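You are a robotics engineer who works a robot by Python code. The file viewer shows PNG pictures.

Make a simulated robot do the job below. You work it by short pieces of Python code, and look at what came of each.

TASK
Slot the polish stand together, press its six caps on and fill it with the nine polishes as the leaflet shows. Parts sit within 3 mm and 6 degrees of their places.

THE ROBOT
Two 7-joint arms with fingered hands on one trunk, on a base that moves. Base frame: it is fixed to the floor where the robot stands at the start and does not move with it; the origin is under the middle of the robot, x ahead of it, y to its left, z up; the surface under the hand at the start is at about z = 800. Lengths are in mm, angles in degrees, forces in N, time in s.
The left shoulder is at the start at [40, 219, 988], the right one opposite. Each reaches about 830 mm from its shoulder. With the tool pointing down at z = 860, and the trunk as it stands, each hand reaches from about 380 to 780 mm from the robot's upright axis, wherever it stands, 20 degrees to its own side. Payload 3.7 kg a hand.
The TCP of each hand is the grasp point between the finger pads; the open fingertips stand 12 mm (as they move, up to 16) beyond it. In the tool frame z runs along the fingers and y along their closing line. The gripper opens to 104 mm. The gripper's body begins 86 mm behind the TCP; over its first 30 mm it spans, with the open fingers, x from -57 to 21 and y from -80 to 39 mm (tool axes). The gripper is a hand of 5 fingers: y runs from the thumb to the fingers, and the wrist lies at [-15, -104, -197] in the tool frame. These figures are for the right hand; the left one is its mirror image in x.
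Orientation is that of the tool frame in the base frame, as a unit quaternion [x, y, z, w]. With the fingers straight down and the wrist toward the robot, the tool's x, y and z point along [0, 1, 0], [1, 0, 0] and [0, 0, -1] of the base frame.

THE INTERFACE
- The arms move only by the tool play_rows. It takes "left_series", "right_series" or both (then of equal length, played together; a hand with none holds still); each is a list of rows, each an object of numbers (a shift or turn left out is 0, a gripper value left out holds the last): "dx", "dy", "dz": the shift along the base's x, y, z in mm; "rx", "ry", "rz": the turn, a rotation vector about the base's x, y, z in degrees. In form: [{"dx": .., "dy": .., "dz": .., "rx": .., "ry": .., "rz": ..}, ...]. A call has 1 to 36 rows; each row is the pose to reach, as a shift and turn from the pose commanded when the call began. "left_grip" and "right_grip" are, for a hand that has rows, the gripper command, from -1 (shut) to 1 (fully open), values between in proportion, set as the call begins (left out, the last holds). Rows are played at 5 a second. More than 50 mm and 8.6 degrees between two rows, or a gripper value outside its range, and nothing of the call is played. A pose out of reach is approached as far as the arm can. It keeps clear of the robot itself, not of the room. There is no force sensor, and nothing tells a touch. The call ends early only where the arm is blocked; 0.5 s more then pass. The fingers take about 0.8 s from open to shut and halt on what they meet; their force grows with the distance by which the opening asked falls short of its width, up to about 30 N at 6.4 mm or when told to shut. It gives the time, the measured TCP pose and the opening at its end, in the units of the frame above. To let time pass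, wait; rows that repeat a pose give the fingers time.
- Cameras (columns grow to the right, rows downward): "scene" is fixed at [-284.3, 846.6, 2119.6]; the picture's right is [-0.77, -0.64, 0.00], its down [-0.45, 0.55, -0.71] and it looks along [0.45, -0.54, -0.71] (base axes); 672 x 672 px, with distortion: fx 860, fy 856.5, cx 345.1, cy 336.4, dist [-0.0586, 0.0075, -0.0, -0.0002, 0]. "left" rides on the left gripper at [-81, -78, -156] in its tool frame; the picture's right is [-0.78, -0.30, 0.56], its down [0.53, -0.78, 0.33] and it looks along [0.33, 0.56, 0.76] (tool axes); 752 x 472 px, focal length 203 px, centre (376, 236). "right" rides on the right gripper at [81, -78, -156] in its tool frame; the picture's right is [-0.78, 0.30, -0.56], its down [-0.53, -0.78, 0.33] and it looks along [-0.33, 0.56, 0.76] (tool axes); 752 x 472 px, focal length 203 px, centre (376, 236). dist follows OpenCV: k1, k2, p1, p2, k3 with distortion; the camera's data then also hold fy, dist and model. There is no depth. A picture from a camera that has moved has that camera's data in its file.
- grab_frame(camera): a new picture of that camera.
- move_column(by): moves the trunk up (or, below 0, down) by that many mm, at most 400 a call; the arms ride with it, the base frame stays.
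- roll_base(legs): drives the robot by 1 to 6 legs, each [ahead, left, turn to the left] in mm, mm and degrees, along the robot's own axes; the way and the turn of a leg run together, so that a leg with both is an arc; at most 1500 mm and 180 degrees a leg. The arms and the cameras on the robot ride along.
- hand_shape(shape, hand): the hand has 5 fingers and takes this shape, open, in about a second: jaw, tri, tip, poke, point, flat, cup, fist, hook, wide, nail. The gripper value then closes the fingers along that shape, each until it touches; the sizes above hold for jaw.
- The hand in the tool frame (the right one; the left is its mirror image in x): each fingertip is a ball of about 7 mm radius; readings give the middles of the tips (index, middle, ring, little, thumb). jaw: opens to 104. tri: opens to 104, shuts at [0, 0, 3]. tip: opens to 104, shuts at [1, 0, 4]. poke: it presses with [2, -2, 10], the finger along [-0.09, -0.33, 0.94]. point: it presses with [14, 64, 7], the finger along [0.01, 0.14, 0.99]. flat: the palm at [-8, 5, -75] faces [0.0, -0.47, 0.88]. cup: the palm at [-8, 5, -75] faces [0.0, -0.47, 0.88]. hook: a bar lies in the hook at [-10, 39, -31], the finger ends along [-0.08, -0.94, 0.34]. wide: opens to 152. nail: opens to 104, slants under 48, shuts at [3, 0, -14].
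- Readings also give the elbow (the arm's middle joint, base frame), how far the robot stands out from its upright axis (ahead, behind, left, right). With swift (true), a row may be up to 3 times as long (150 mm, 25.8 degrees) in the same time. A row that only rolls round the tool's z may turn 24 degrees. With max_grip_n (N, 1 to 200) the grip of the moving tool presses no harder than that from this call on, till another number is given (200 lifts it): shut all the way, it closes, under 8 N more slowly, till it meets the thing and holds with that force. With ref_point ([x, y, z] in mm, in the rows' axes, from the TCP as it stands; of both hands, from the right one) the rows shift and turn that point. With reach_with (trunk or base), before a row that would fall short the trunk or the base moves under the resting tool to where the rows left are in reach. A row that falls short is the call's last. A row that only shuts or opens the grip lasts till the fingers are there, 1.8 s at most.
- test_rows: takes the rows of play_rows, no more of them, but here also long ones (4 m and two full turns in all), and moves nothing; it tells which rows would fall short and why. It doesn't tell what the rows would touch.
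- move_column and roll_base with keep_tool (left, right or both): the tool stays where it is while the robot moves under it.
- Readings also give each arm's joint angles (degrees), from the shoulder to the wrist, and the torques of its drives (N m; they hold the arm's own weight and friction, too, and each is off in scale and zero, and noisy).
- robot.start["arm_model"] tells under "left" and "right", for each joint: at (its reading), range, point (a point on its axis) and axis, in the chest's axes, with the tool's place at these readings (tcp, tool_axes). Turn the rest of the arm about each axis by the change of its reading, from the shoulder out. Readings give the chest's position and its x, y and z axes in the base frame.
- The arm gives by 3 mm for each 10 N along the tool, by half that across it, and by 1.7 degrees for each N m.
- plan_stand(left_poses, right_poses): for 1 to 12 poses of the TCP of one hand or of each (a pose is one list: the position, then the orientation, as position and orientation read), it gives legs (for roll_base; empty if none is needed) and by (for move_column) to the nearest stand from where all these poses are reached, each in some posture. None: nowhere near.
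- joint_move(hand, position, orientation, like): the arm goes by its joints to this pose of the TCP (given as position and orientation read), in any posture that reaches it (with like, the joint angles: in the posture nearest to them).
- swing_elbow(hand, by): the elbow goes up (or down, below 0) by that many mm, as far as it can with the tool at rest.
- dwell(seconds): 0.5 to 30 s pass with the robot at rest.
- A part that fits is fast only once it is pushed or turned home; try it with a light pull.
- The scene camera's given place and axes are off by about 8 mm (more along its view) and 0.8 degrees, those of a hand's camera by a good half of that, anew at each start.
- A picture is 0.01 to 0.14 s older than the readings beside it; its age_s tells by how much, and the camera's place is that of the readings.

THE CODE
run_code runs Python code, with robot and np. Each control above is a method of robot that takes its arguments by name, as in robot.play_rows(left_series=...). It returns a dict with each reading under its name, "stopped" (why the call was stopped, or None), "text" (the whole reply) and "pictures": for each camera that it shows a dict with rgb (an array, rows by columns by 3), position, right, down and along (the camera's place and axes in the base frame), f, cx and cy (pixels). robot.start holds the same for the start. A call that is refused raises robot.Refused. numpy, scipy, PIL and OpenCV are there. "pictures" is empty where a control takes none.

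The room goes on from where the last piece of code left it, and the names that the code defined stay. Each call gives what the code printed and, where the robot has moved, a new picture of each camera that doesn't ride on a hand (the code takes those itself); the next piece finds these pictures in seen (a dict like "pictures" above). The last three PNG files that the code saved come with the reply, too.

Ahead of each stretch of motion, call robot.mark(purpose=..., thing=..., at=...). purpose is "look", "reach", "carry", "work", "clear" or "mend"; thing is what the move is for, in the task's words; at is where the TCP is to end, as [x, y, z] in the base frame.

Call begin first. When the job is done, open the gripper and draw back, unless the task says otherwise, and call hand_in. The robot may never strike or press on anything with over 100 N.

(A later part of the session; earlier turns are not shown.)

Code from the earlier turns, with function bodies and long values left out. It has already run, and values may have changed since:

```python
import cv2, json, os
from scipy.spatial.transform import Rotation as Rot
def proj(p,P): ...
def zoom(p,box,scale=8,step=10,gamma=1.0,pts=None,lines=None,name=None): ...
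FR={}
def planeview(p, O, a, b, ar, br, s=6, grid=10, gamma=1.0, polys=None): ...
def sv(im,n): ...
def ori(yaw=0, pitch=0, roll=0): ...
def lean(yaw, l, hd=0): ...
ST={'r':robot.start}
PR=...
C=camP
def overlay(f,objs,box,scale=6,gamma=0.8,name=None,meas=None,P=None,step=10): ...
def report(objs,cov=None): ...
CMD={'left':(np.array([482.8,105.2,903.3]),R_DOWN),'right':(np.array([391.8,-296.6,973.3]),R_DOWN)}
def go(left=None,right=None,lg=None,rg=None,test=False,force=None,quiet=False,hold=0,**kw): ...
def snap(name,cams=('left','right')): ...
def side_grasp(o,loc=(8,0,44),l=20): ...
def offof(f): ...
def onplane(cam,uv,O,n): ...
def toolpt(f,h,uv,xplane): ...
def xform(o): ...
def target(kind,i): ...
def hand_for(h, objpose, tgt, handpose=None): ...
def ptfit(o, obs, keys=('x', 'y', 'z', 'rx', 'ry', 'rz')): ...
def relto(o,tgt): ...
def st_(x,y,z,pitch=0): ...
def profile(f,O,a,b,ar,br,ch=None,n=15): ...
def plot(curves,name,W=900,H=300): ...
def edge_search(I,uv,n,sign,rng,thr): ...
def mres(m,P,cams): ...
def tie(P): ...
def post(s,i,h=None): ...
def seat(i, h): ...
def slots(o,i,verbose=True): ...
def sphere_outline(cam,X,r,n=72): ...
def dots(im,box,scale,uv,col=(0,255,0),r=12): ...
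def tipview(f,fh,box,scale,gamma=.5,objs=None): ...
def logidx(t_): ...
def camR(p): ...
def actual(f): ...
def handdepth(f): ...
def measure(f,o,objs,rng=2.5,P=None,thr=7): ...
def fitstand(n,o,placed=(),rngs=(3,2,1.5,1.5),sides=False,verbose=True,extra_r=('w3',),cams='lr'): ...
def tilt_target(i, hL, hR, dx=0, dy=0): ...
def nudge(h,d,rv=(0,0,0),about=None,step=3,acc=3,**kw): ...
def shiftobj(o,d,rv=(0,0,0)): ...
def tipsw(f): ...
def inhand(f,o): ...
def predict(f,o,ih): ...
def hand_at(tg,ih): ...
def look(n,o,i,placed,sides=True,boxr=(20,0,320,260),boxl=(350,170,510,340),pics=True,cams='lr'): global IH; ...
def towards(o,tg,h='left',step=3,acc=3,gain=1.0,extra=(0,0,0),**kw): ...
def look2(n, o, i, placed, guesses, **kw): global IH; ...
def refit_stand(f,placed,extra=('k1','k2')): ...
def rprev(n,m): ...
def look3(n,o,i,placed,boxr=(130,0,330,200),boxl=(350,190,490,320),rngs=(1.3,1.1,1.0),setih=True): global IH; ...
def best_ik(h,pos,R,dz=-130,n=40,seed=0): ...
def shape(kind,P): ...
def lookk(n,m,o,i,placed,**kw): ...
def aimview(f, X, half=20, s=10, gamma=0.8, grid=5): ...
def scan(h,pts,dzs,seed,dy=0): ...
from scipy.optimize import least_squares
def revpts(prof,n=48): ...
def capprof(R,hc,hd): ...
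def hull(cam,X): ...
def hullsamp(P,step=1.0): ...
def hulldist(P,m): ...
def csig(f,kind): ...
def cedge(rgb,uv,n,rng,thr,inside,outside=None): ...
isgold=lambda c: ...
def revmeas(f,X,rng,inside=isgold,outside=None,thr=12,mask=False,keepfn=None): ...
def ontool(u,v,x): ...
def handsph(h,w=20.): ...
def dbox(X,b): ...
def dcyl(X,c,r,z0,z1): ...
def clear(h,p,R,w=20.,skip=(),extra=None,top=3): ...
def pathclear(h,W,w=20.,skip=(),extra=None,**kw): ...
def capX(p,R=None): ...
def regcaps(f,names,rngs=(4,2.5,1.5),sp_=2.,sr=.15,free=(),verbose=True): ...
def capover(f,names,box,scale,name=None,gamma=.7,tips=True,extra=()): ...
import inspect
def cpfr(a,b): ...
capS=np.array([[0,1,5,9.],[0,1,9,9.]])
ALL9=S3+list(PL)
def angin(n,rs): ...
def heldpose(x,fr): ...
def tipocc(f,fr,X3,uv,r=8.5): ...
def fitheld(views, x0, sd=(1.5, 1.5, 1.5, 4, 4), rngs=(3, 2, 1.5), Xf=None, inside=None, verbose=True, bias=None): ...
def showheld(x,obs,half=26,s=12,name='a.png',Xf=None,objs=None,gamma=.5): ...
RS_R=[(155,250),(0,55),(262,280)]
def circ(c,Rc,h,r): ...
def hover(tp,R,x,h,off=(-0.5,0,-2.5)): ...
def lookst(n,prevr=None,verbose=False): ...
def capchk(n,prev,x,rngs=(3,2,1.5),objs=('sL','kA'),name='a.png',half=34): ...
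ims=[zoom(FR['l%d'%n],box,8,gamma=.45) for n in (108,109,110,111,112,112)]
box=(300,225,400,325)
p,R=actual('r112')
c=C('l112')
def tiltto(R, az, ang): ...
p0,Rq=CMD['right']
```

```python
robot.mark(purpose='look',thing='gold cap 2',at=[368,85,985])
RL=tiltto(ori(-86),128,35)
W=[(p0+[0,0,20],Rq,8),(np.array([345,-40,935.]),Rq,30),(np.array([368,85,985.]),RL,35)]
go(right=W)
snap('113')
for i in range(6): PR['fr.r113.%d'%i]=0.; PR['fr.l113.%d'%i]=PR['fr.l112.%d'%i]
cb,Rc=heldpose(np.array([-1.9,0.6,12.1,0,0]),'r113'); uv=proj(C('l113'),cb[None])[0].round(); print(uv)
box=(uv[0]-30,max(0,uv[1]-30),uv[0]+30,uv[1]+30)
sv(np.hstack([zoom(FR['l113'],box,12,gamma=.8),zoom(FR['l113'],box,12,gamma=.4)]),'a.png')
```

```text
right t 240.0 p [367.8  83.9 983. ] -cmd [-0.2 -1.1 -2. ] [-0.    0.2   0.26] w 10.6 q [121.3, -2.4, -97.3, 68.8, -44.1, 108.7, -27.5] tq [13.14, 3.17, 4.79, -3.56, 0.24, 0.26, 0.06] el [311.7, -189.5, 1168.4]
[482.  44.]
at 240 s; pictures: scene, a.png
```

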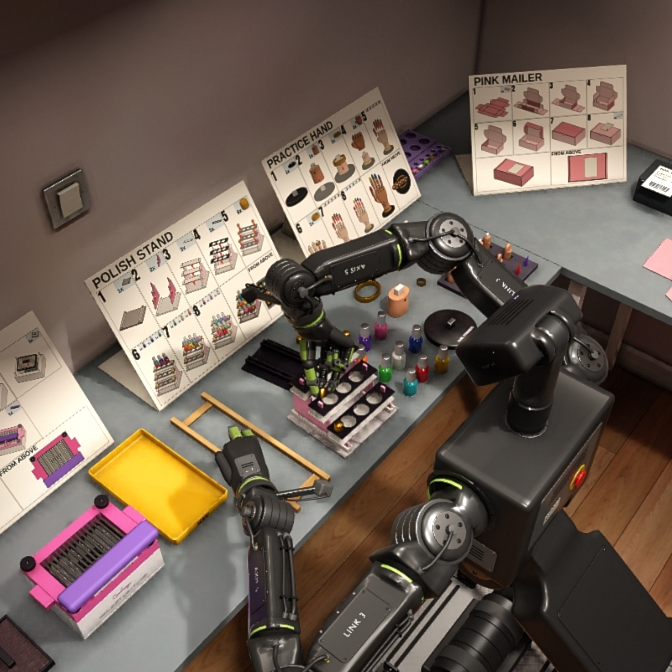

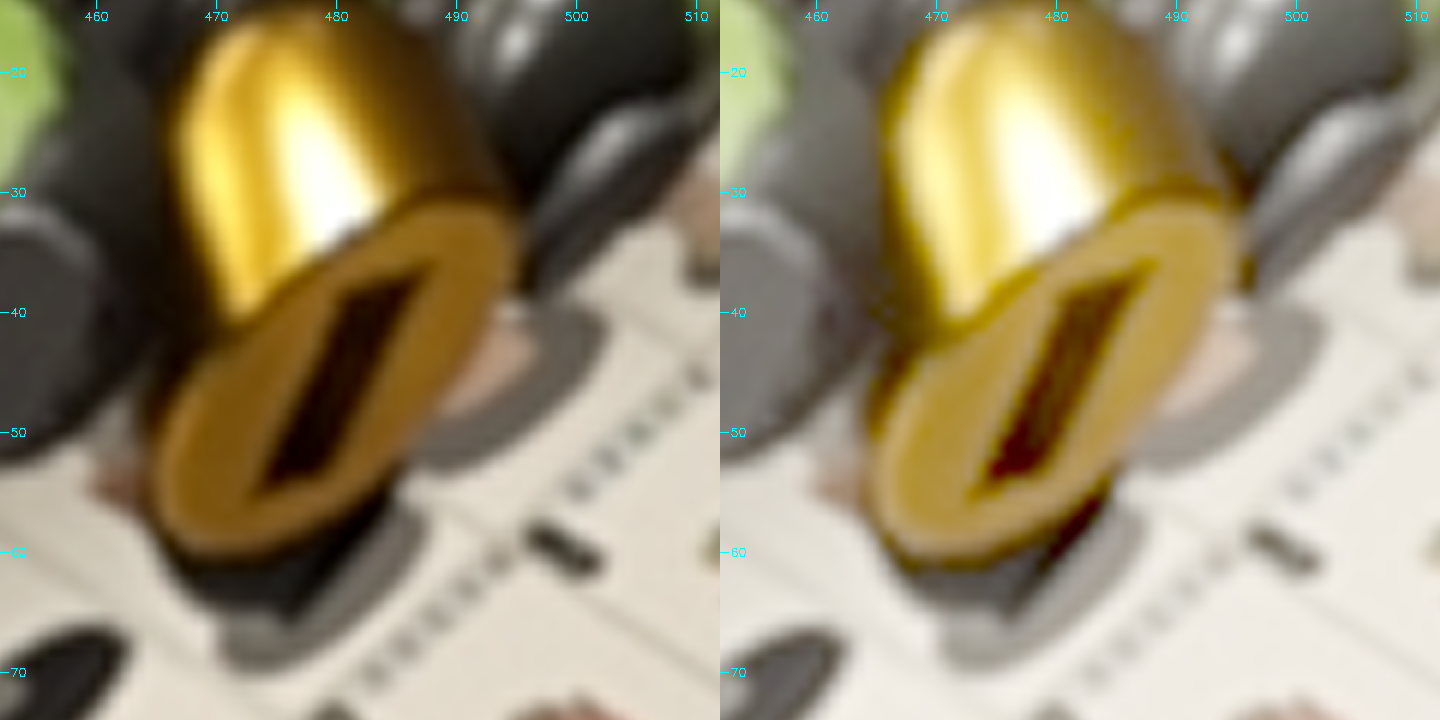

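```python
x2,obs=fitheld([('r113','r113',RS_R),('l113','r113',None)],np.array([-1.9,0.6,12.1,0,0]),sd=(2.5,2.5,2.5,4,4),rngs=(3,2,1.5))
showheld(x2,obs,half=30,s=9,name='b.png')
cb,Rc=heldpose(x2,'r113'); p,R=actual('r113')
n=Rc.apply([0,0,1]); a=R.apply([1,0,0]); a-=n*(a@n); a/=np.linalg.norm(a); b=np.cross(-n,a)
print(b@R.apply([0,1,0]))
im=planeview(C('l113'),cb,a,b,(-12,12),(-12,12),s=30,gamma=.7,grid=2); sv(im,'a.png')
```

```text
[('r113', 5), ('l113', 42)] res 0.53 x [-3.42 -3.74 17.98 -6.51  6.27] sd [0.57 0.85 0.71 3.19 2.86]
0.9935103159078936
at 240 s; pictures: b.png, a.png
```

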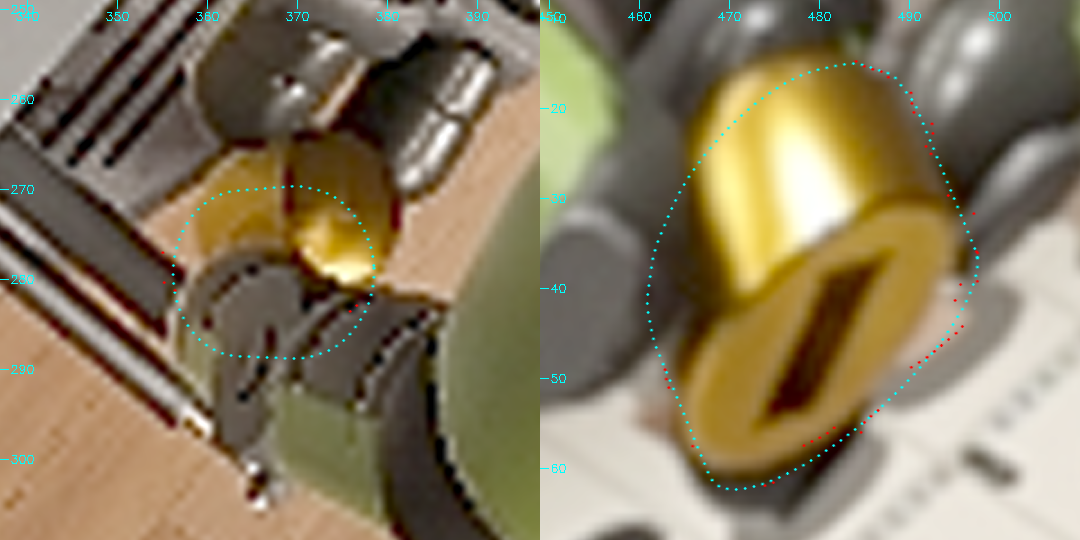

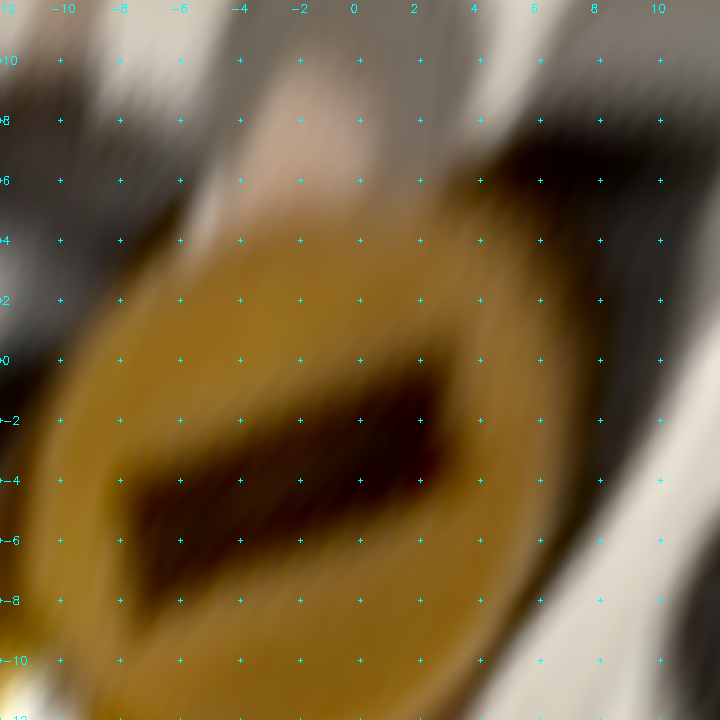

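```python
def slotfit(f,fr,ell,cor,x0,name='a.png'):
    ell=np.array(ell,float); cor=np.array(cor,float); p,R=actual(fr); c=C(f)
    def model(z):
        cb=p+R.apply(z[:3]); Rt=R*Rot.from_rotvec(np.radians([z[3],z[4],0]))
        a=np.linspace(0,2*np.pi,90,endpoint=False); D=cb+Rt.apply(np.stack([z[8]*np.cos(a),z[8]*np.sin(a),0*a],1))
        S=cb+(Rt*Rot.from_euler('z',z[5],degrees=True)).apply(np.array([[1,1,0],[-1,1,0],[-1,-1,0],[1,-1,0]])*[z[6]/2,z[7]/2,0])
        return D,S,cb,Rt
    best=None
    for y0 in range(0,180,30):
        z0=np.r_[x0[:3],0,0,y0,11.2,5.2,8.7]
        def res(z):
            D,S,_,_=model(z); P=hull(c,D)[0]; s=proj(c,S)
            d=s[None]-cor[:,None]; j=np.linalg.norm(d,axis=2).argmin(1)
            return np.r_[hulldist(P,ell)/.4,d[np.arange(len(cor)),j].ravel()/.5,(z[:3]-z0[:3])/3,z[3:5]/6,(z[6:8]-z0[6:8])/.6,(z[8]-8.7)/.2]
        s=least_squares(res,z0)
        if best is None or s.cost<best.cost: best=s
    z=best.x; sd=np.sqrt(np.diag(np.linalg.inv(best.jac.T@best.jac)))
    print('cost',round(best.cost,1),'pos',z[:3].round(1),'tilt',z[3:5].round(1),'slot angle in tool (x->y)',round((z[5]+90)%180-90,1),'+-',sd[5].round(1),'size',z[6:9].round(2))
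    D,S,cb,Rt=model(z); uv=proj(c,cb[None])[0].round(); box=(uv[0]-24,max(0,uv[1]-24),uv[0]+24,max(0,uv[1]-24)+48)
    im=zoom(FR[f],box,15,gamma=.7,lines=[(proj(c,S)[i],proj(c,S)[(i+1)%4]) for i in range(4)]); dots(im,box,15,proj(c,D),(0,255,255))
    im2=planeview(c,cb,Rt.apply([1,0,0]),Rt.apply([0,1,0]),(-12,12),(-12,12),s=30,gamma=.7,grid=2)
    sv(np.hstack([im,im2]),name); return z
ell=[(495.3,34.4),(491.2,30.4),(485.3,31.3),(478.7,35.8),(472,41.5),(467,47.75),(464.7,54.8),(469.9,60.7),(477,59),(485.3,53.2),(492,44)]
cor=[(480.75,38.2),(488,35.8),(479.9,53.2),(472.8,55.4)]
z=slotfit('l113','r113',ell,cor,np.array([-1.9,0.6,12.1]))
```

```text
cost 7.6 pos [-1.4 -1.3 13.2] tilt [2.1 1.4] slot angle in tool (x->y) 16.1 +- 1.9 size [10.81  4.83  8.93]
at 240 s; pictures: a.png
```

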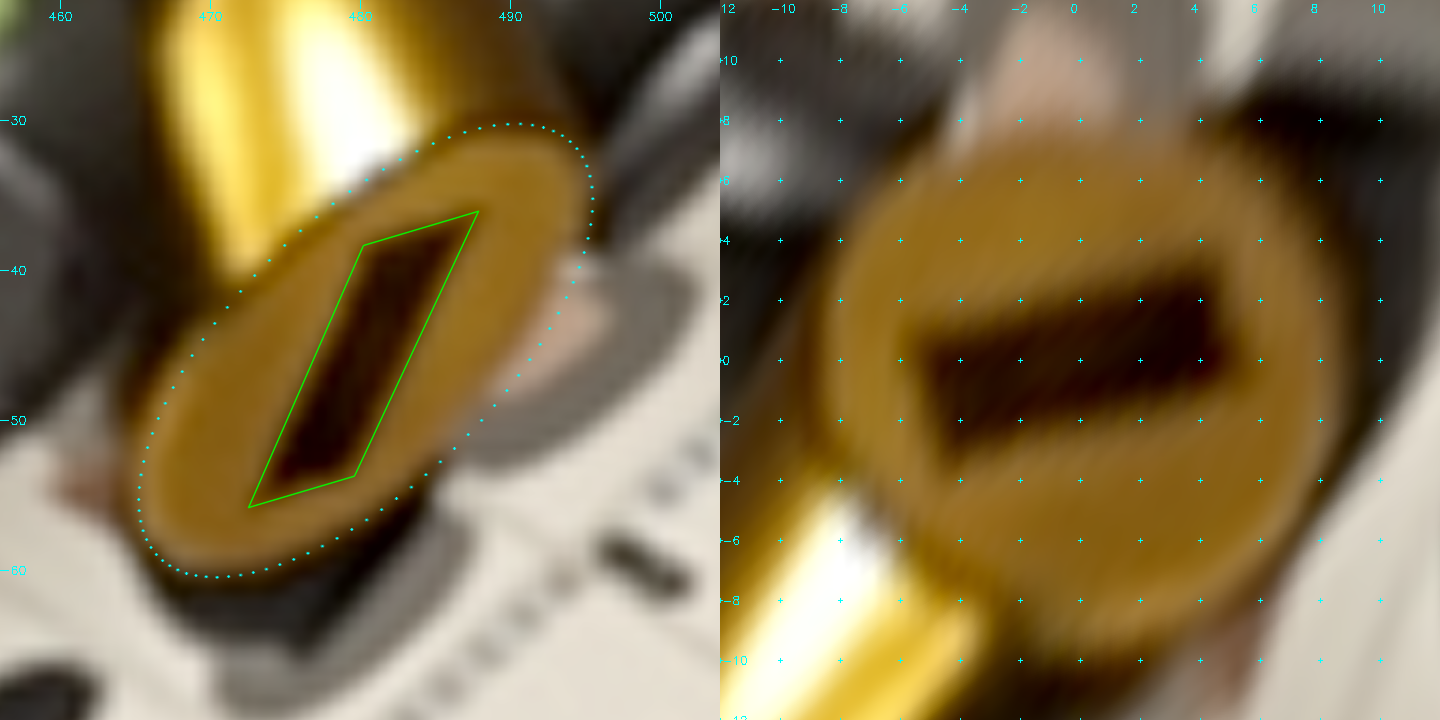

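```python
tp=post('sL',2); print(tp)
xh=np.array([-1.9,0.4,12.2,0,0]); R1=ori(-76.5)
ph=hover(tp,R1,xh,7,off=(-0.8,0,-1)); print(ph)
W=[(ph+[-8,4,30],R1,30),(ph+[0,0,15],R1,18),(ph,R1,9)]
pathclear('right',W,w=10,extra=capS)
go(right=W+[(ph+[0,0,-22],R1,20)],test=True)
robot.mark(purpose='carry',thing='gold cap 2',at=[444,50,928])
go(right=W)
lookst('114',None,True)
box=(440,85,520,165)
sv(np.hstack([overlay('l114',ALL9,box,9,.5),zoom(FR['l114'],box,9,gamma=.5)]),'a.png')
box=(300,200,410,330)
sv(np.hstack([overlay('r114',ALL9,box,7,.5),zoom(FR['r114'],box,7,gamma=.5)]),'b.png')
```

```text
[443.24294603  50.22603181 925.31266463]
[445.79707073  51.05852597 945.51266463]
66kC 60kC 55kC 49sL 43sL 40sL 34sL 30sL 18sL 10sL 2sL
13 rows: every row is in reach
right fingertips at the last pose, as now bent (base frame): [[456.0, 45.0, 919.0], [439.0, 37.0, 920.0], [420.0, 49.0, 988.0], [408.0, 48.0, 994.0], [442.0, 65.0, 920.0]]
right t 242.7 p [444.6  51.8 944.5] -cmd [-1.2  0.7 -1. ] [-0.24  0.09  0.05] w 9.8 q [121.5, -13.4, -105.9, 65.7, -72.4, 115.2, -34.5] tq [14.11, 4.08, 3.84, -3.92, -0.22, 0.63, 0.08] el [302.8, -128.0, 1162.3]
r114 B:167/179(0.16) sR:11/22(0.35) sL:30/43(0.32) wA:2/2(0.78) wB:3/3(0.18) wC:3/3(0.03) kA:58/65(0.15) kB:41/47(0.14) kC:46/59(0.26)
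l114 B:389/536(0.23) sR:94/116(0.31) sL:100/162(0.35) wA:167/207(0.28) wB:87/170(0.18) wC:126/189(0.28) kA:323/529(0.20) kB:270/385(0.15) kC:241/306(0.32)
fr r [0.15, 1.42, 1.04, -0.01, -0.3, 0.25] l [0.98, -1.51, -1.08, -0.12, -0.02, 0.16] off [-1.4   0.23 -0.7 ]
at 243 s; pictures: scene, a.png, b.png
```

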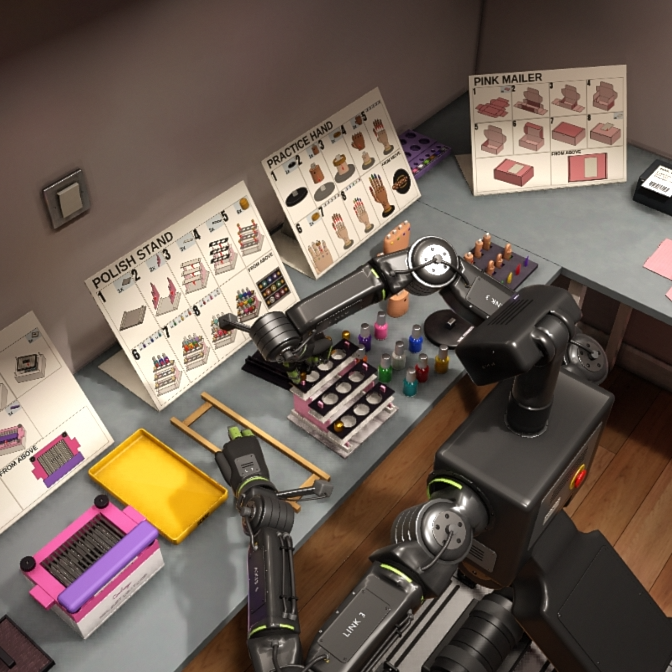

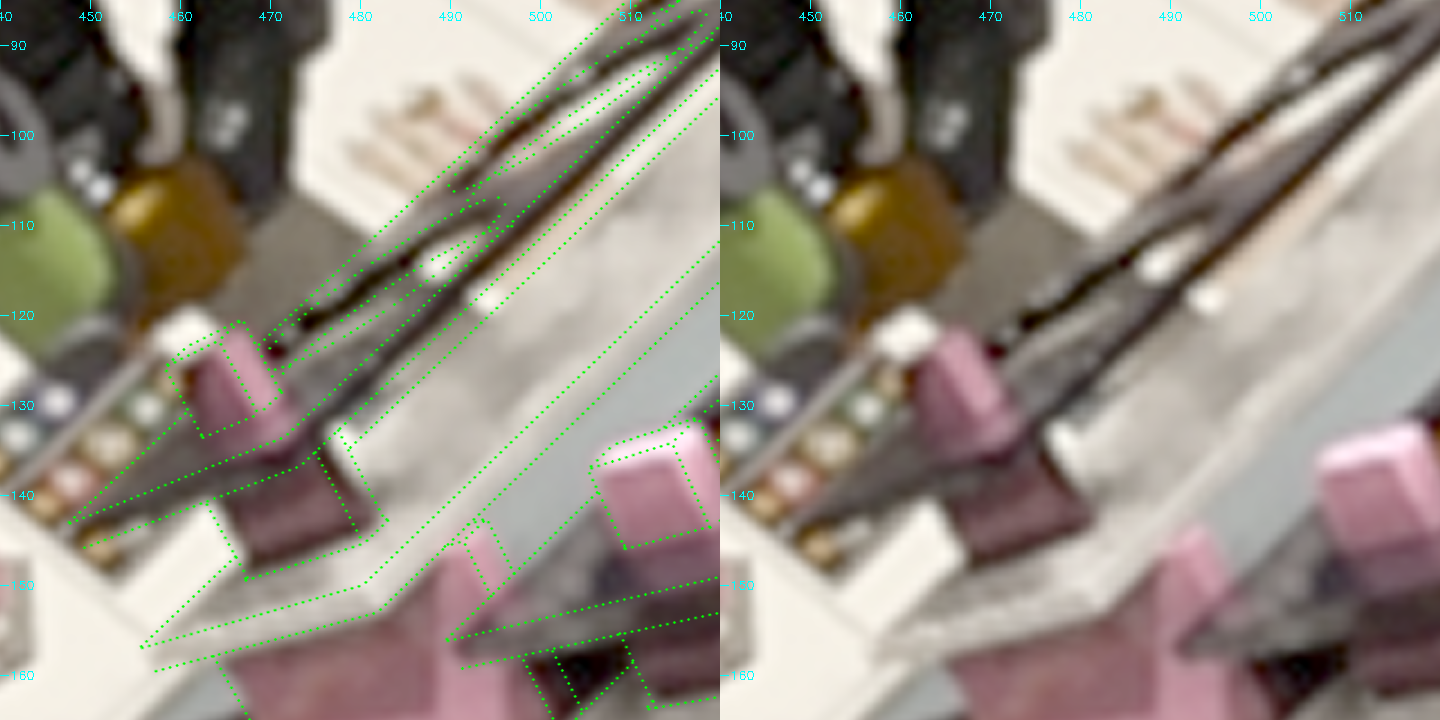

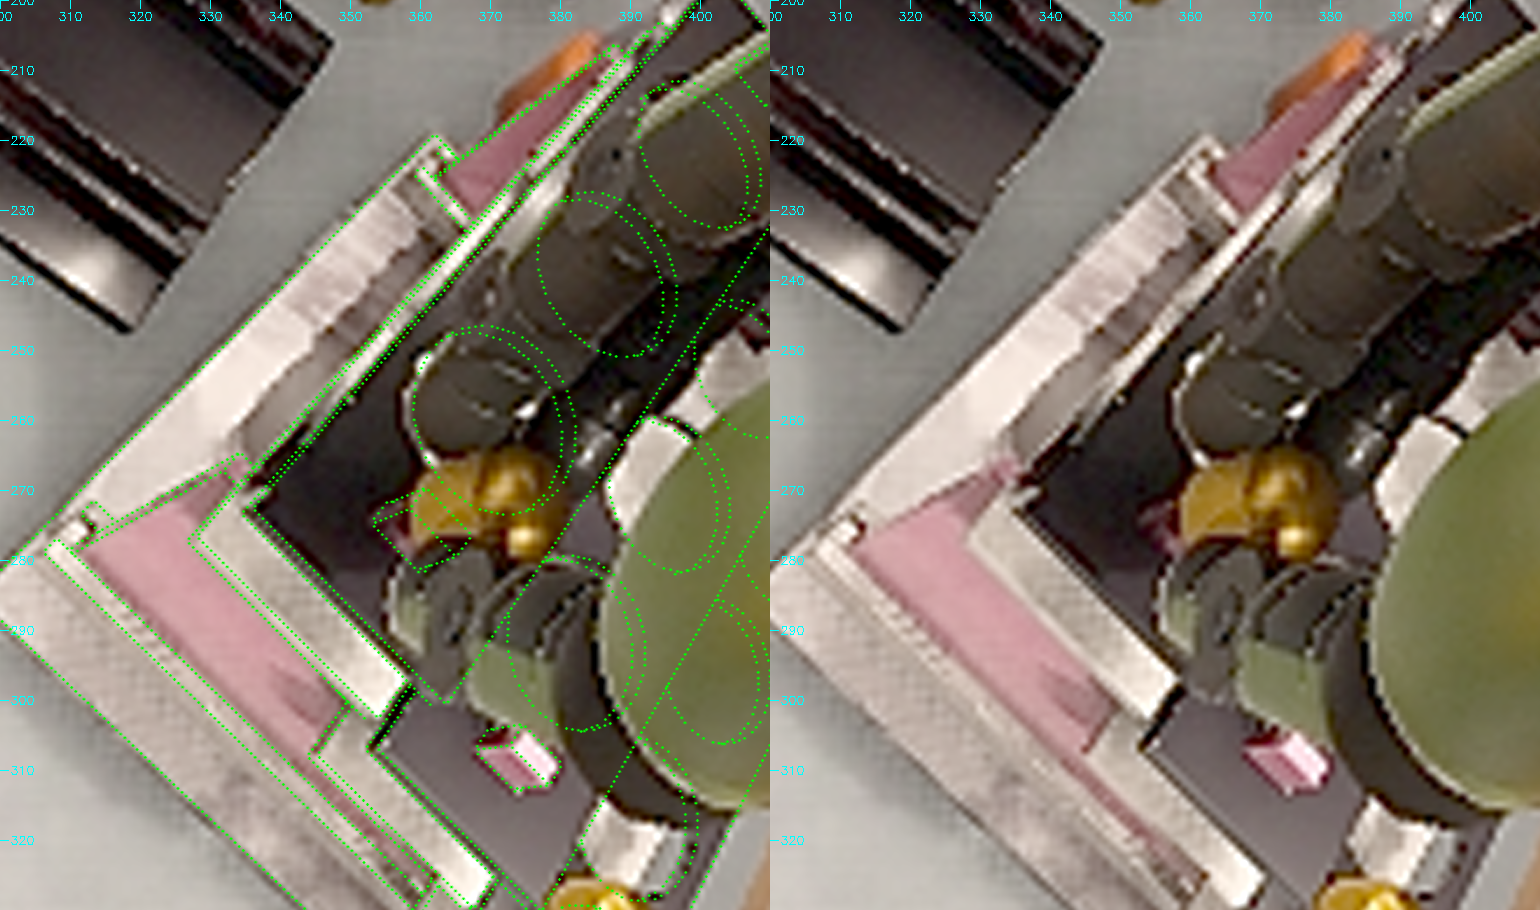

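```python
isgold2=lambda c:(c[...,0]-c[...,2]>0.45*c[...,0]+3)&(c[...,1]>c[...,2])&(c[...,0]>c[...,1]*1.05)&(c[...,1]>0.45*c[...,0])
x2,obs=fitheld([('r114','r114',[(155,250),(335,55),(262,300)]),('l114','r114',None)],xh,sd=(1,1,1,3,3),rngs=(2,1.5,1.5),inside=isgold2)
showheld(x2,obs,half=22,s=15,objs=['sL'])
for x in (xh,x2):
    c,Rc=heldpose(x,'r114'); print('cap base - tip top',(c-tp).round(2),'axis',Rc.apply([0,0,1]).round(3))
```

```text
[('r114', 15), ('l114', 41)] res 0.21 x [-2.38  0.26 14.26  1.06 -0.7 ] sd [0.26 0.39 0.2  1.8  1.69]
cap base - tip top [-0.54  0.19  7.29] axis [-0.005  0.003  1.   ]
cap base - tip top [-1.03  0.2   5.23] axis [ 0.012 -0.012  1.   ]
at 243 s; pictures: a.png
```

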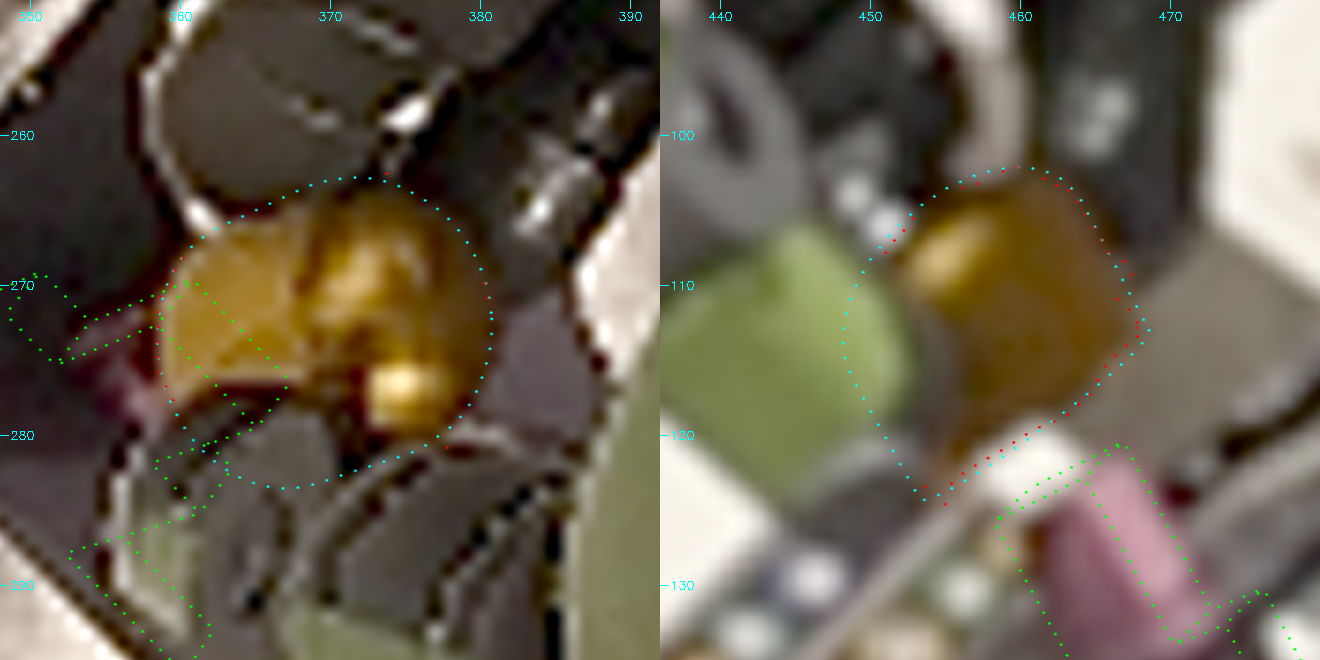

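```python
xh=np.array([-2.1,0.3,12.8,0,0])
cc=CMD['right'][0]+CMD['right'][1].apply(xh[:3])
nudge('right',(0.4,-0.3,-3.2),rv=(0,-6,0),about=cc)
RS_R=[(155,250),(335,55),(262,300)]
def capchk(n,prev,x,rngs=(2.5,1.5,1.5),objs=('sL','kA'),name='a.png',half=24,sd=(1,1,1.5,3,3)):
    lookst(n,prev)
    x2,obs=fitheld([('r'+n,'r'+n,RS_R),('l'+n,'r'+n,None)],x,sd=sd,rngs=rngs,inside=isgold2)
    fs=[o[0] for o in obs]; obs=obs+[(f,'r'+n,np.zeros((0,2))) for f in ('r'+n,'l'+n) if f not in fs]
    ims=[]
    for f,fr,m in obs:
        P=hullsamp(hull(C(f),capX(*heldpose(x2,fr)))[0])[0]; c=(P.mean(0)+proj(C(f),tp[None])[0])/2; c=c.round(); hf=half*(1 if f[0]=='r' else max(1,np.ptp(P[:,0])/24)); box=(c[0]-hf,c[1]-hf,c[0]+hf,c[1]+hf); s=330/hf
        im=overlay(f,ALL9,box,s,.5); dots(im,box,s,P,(0,255,255)); dots(im,box,s,m,(255,0,0)); ims.append(cv2.resize(im,(660,660)))
    sv(np.hstack(ims),name)
    for xx in (x,x2):
        c,Rc=heldpose(xx,'r'+n); print('cap base - tip top',(c-tp).round(2),'axis',Rc.apply([0,0,1]).round(3))
    print([ST['r']['right_fingertips'][i] for i in(0,1,4)])
    return x2
x2=capchk('115','114',np.array([-2.3,0.3,13.8,0,0]))
```

```text
right t 245.6 p [444.6  50.2 940.3] -cmd [-0.2 -0.6 -2.1] [-0.21 -0.03 -0.06] w 10.7 q [120.8, -11.8, -103.6, 71.8, -77.0, 114.5, -27.5] tq [12.68, 2.84, 3.99, -3.75, -0.25, 0.73, 0.05] el [308.5, -134.4, 1162.2]
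fr r [-2.15, 0.33, 1.09, 0.01, -0.54, 0.3] l [1.19, -1.59, -1.18, -0.13, -0.01, 0.14] off [-0.8  -0.49 -0.8 ]
[('r115', 13), ('l115', 38)] res 0.26 x [-1.84 -0.37 13.45  2.31  0.93] sd [0.27 0.49 0.21 2.4  1.75]
cap base - tip top [ 0.22 -0.81  2.38] axis [-0.114  0.001  0.993]
cap base - tip top [ 0.47 -0.05  2.76] axis [-0.12  -0.042  0.992]
[[9.2, 7.8, 4.4], [-8.4, 10.7, 2.3], [1.1, -14.7, 2.9]]
at 246 s; pictures: scene, a.png
```

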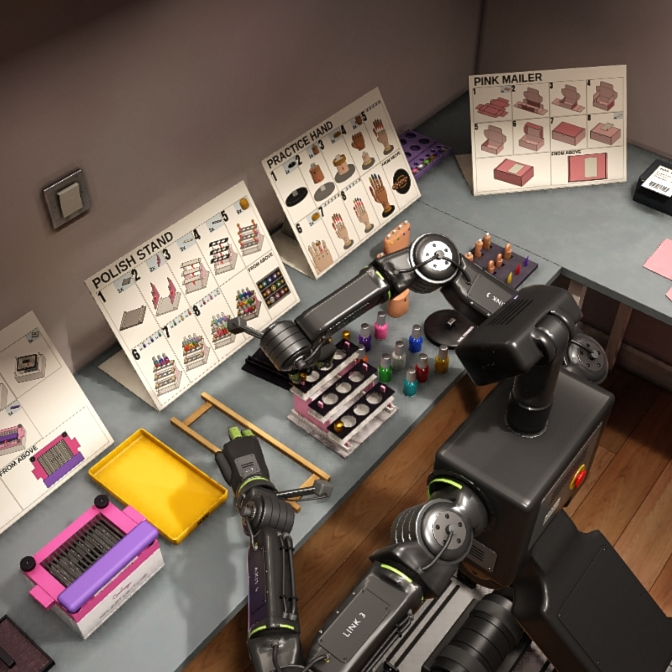

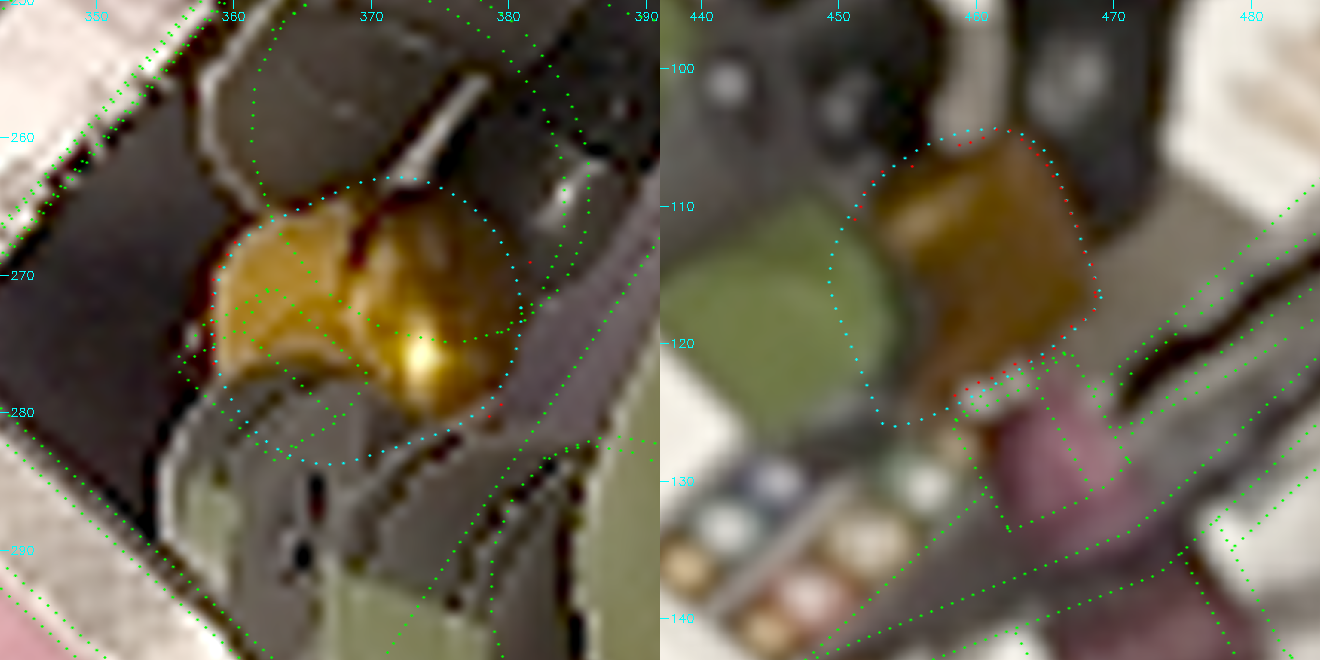

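```python
robot.mark(purpose='work',thing='gold cap 2',at=[444,50,928])
p0,Rq=CMD['right']
go(right=[(p0+[-0.5,0.1,-1.6],Rq,1.6),(p0+[-0.5,0.1,-6.2],Rq,1.6)],acc=2)
xh=np.array([-2.0,0.1,13.4,0,0])
x2=capchk('116','115',xh)
```

```text
right t 246.9 p [442.7  49.9 935.3] -cmd [-1.6 -1.  -0.9] [-0.21 -0.03 -0.06] w 9.8 q [120.4, -11.7, -103.8, 72.6, -77.1, 114.1, -26.7] tq [12.54, 2.84, 4.07, -3.85, -0.28, 0.72, 0.01] el [306.0, -136.3, 1160.6]
fr r [-1.33, 1.6, -0.39, -0.29, -0.33, 0.24] l [1.61, -1.25, -0.7, -0.08, 0.1, 0.09] off [-1.23 -0.7  -0.95]
[('r116', 15), ('l116', 36)] res 0.27 x [-1.84  0.38 13.77 -1.29  3.6 ] sd [0.36 0.45 0.23 2.32 2.59]
cap base - tip top [-0.58 -0.73 -3.54] axis [-0.108  0.007  0.994]
cap base - tip top [-0.32 -0.96 -3.88] axis [-0.174  0.014  0.985]
[[9.2, 7.8, 4.4], [-8.4, 10.7, 2.3], [-0.4, -14.7, 3.7]]
at 247 s; pictures: scene, a.png
```

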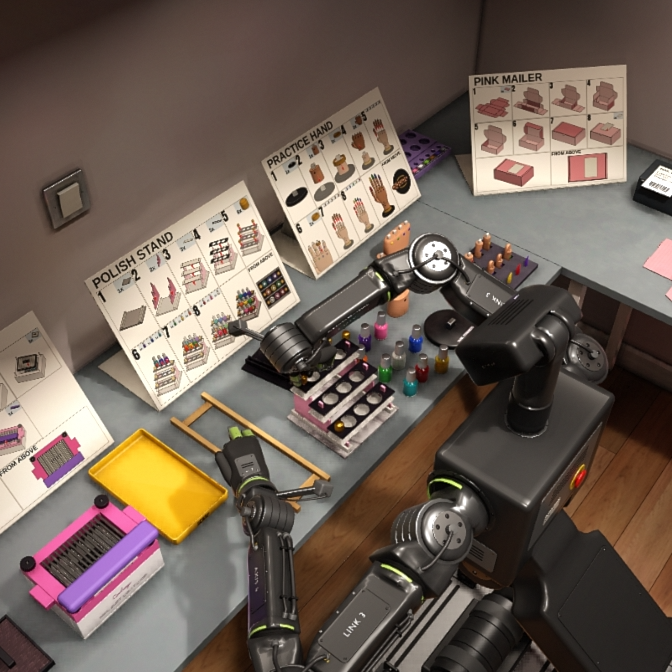

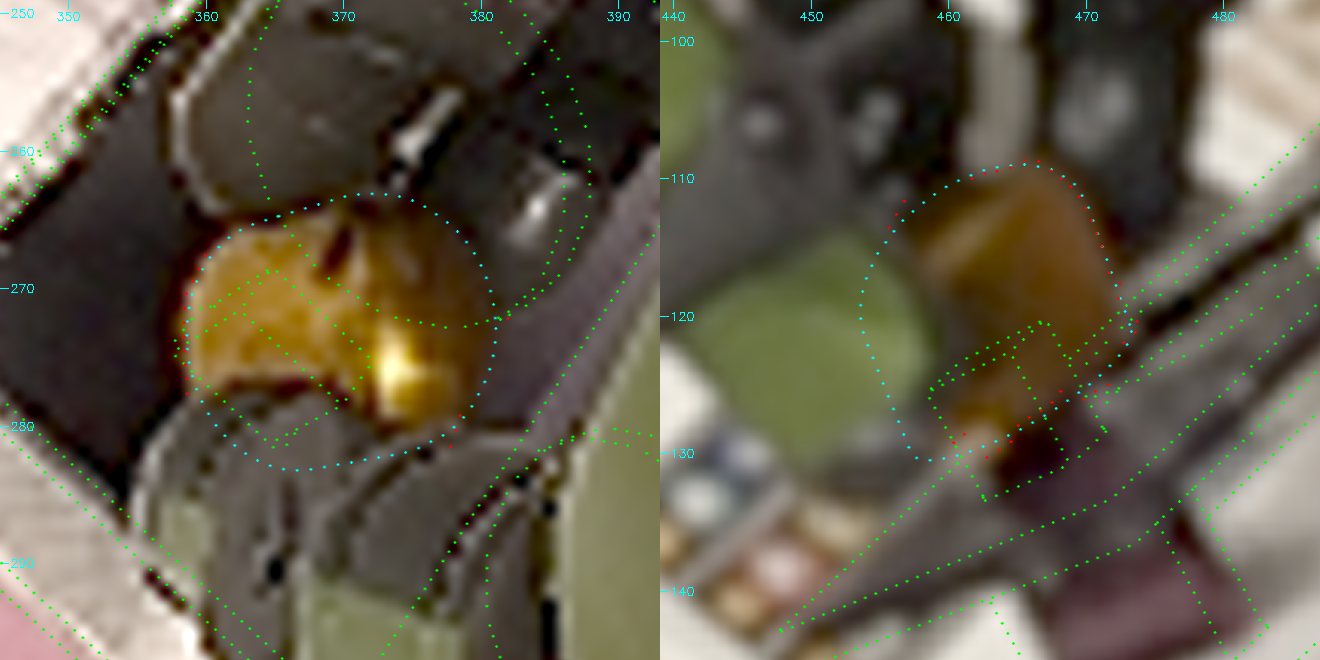

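```python
p0,Rq=CMD['right']
cc=p0+Rq.apply(xh[:3]); dR=Rot.from_rotvec(np.radians([0,6,0]))
p1=cc+dR.apply(p0-cc)+[0.2,0.3,-4.5]; Rn=dR*Rq
go(right=[(p1,Rn,2),(p1+[0,0,-9.0],Rn,2.2)],acc=2,rg=-1,force=16,hold=1)
x2=capchk('117','116',xh)
```

```text
right t 251.6 p [445.9  50.1 926.8] -cmd [-0.1 -1.1  4.2] [-0.43 -0.28 -0.06] w 8.6 q [117.9, -12.8, -104.1, 66.9, -76.0, 115.8, -32.3] tq [8.49, 2.01, 2.66, -2.0, 0.69, -0.34, -0.03] el [313.1, -127.9, 1148.4]
fr r [-0.49, 1.7, 0.24, -0.31, -0.13, 0.27] l [-0.2, -2.06, -1.23, -0.08, 0.03, 0.08] off [ 0.01 -0.11  5.6 ]
[('r117', 8), ('l117', 28)] res 0.38 x [-3.37  1.42 13.61 -5.18  0.94] sd [0.41 0.73 0.3  4.33 2.32]
cap base - tip top [  0.92   0.12 -10.5 ] axis [-0.009  0.01   1.   ]
cap base - tip top [ -0.1   -1.49 -10.71] axis [-0.046  0.094  0.995]
[[7.6, 7.6, 4.9], [-8.4, 10.7, 2.3], [-0.1, -13.2, 2.3]]
at 252 s; pictures: scene, a.png
```

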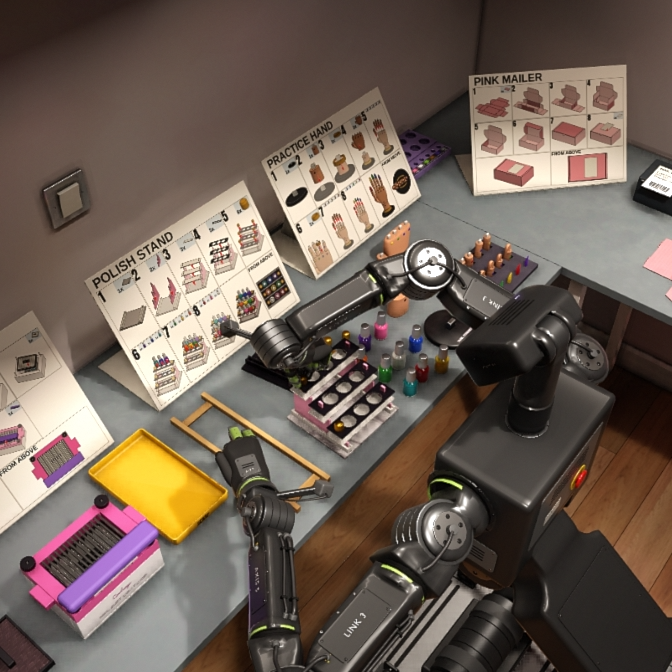

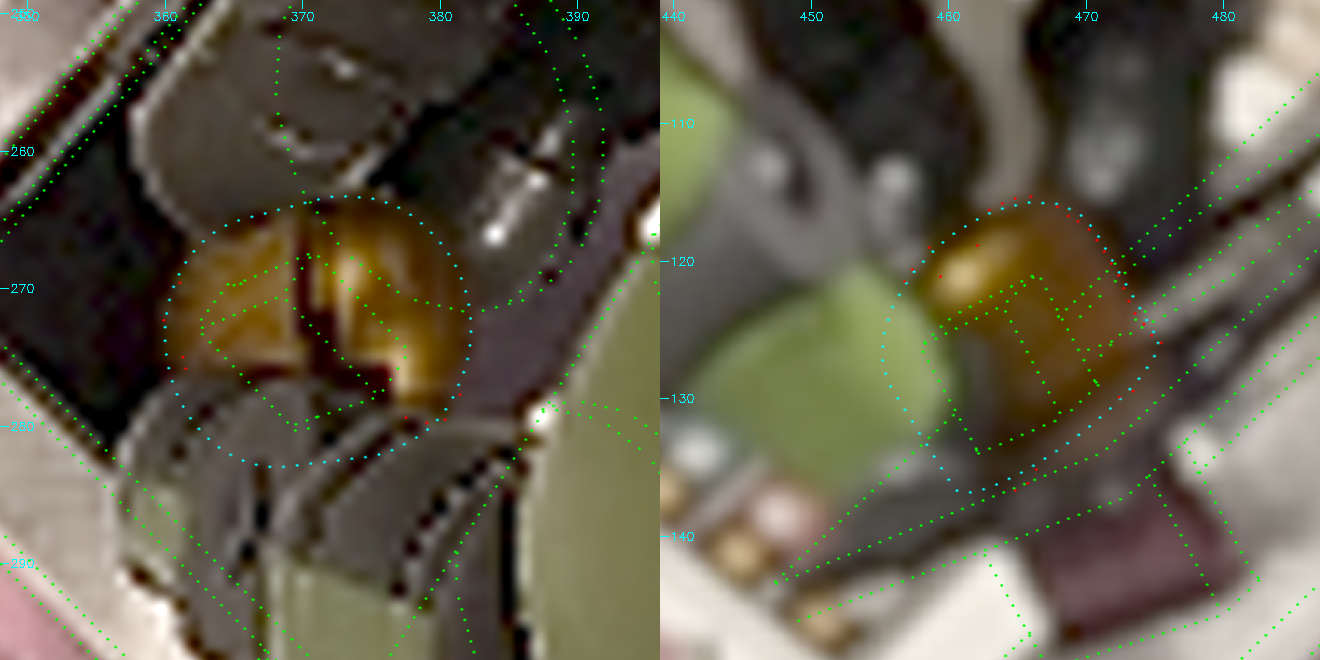

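```python
p0,Rq=CMD['right']
go(right=[(p0+[-0.5,0,9.5],Rq,3)],acc=3)
snap('118')
box=(440,105,560,205)
sv(np.hstack([zoom(FR['l117'],box,6,gamma=.55),zoom(FR['l118'],box,6,gamma=.55)]),'a.png')
def shift(fa,fb,box):
    x0,y0,x1,y1=box; A=cv2.cvtColor(FR[fa]['rgb'],cv2.COLOR_RGB2GRAY).astype(np.float32); B=cv2.cvtColor(FR[fb]['rgb'],cv2.COLOR_RGB2GRAY).astype(np.float32)
    T=A[y0:y1,x0:x1]; M=np.array([[1,0,x0],[0,1,y0]],np.float32)
    try: cc,M=cv2.findTransformECC(T,B,M,cv2.MOTION_TRANSLATION,(3,100,1e-5),None,1)
    except Exception as e: return None
    return np.round([M[0,2]-x0,M[1,2]-y0,cc],2)
for nm,b in dict(base=(476,198,520,216),shelfC=(456,144,490,162),cap=(456,114,474,128),shelfB=(496,160,540,176),shelfA=(552,184,615,198)).items(): print(nm,shift('l117','l118',b))
```

```text
right t 252.9 p [445.1  49.5 929.7] -cmd [-0.4 -1.7 -2.4] [-0.34 -0.04  0.05] w 8.4 q [119.0, -12.9, -105.0, 67.0, -74.6, 115.2, -32.9] tq [13.91, 4.44, 3.79, -3.82, -0.57, 0.88, 0.12] el [307.0, -130.1, 1151.1]
base [ 0.33 -0.13  0.96]
shelfC [ 0.48 -1.53  0.98]
cap [ 0.32 -2.17  0.94]
shelfB [ 0.5  -1.28  0.98]
shelfA [ 1.02 -1.05  0.98]
at 253 s; pictures: scene, a.png
```

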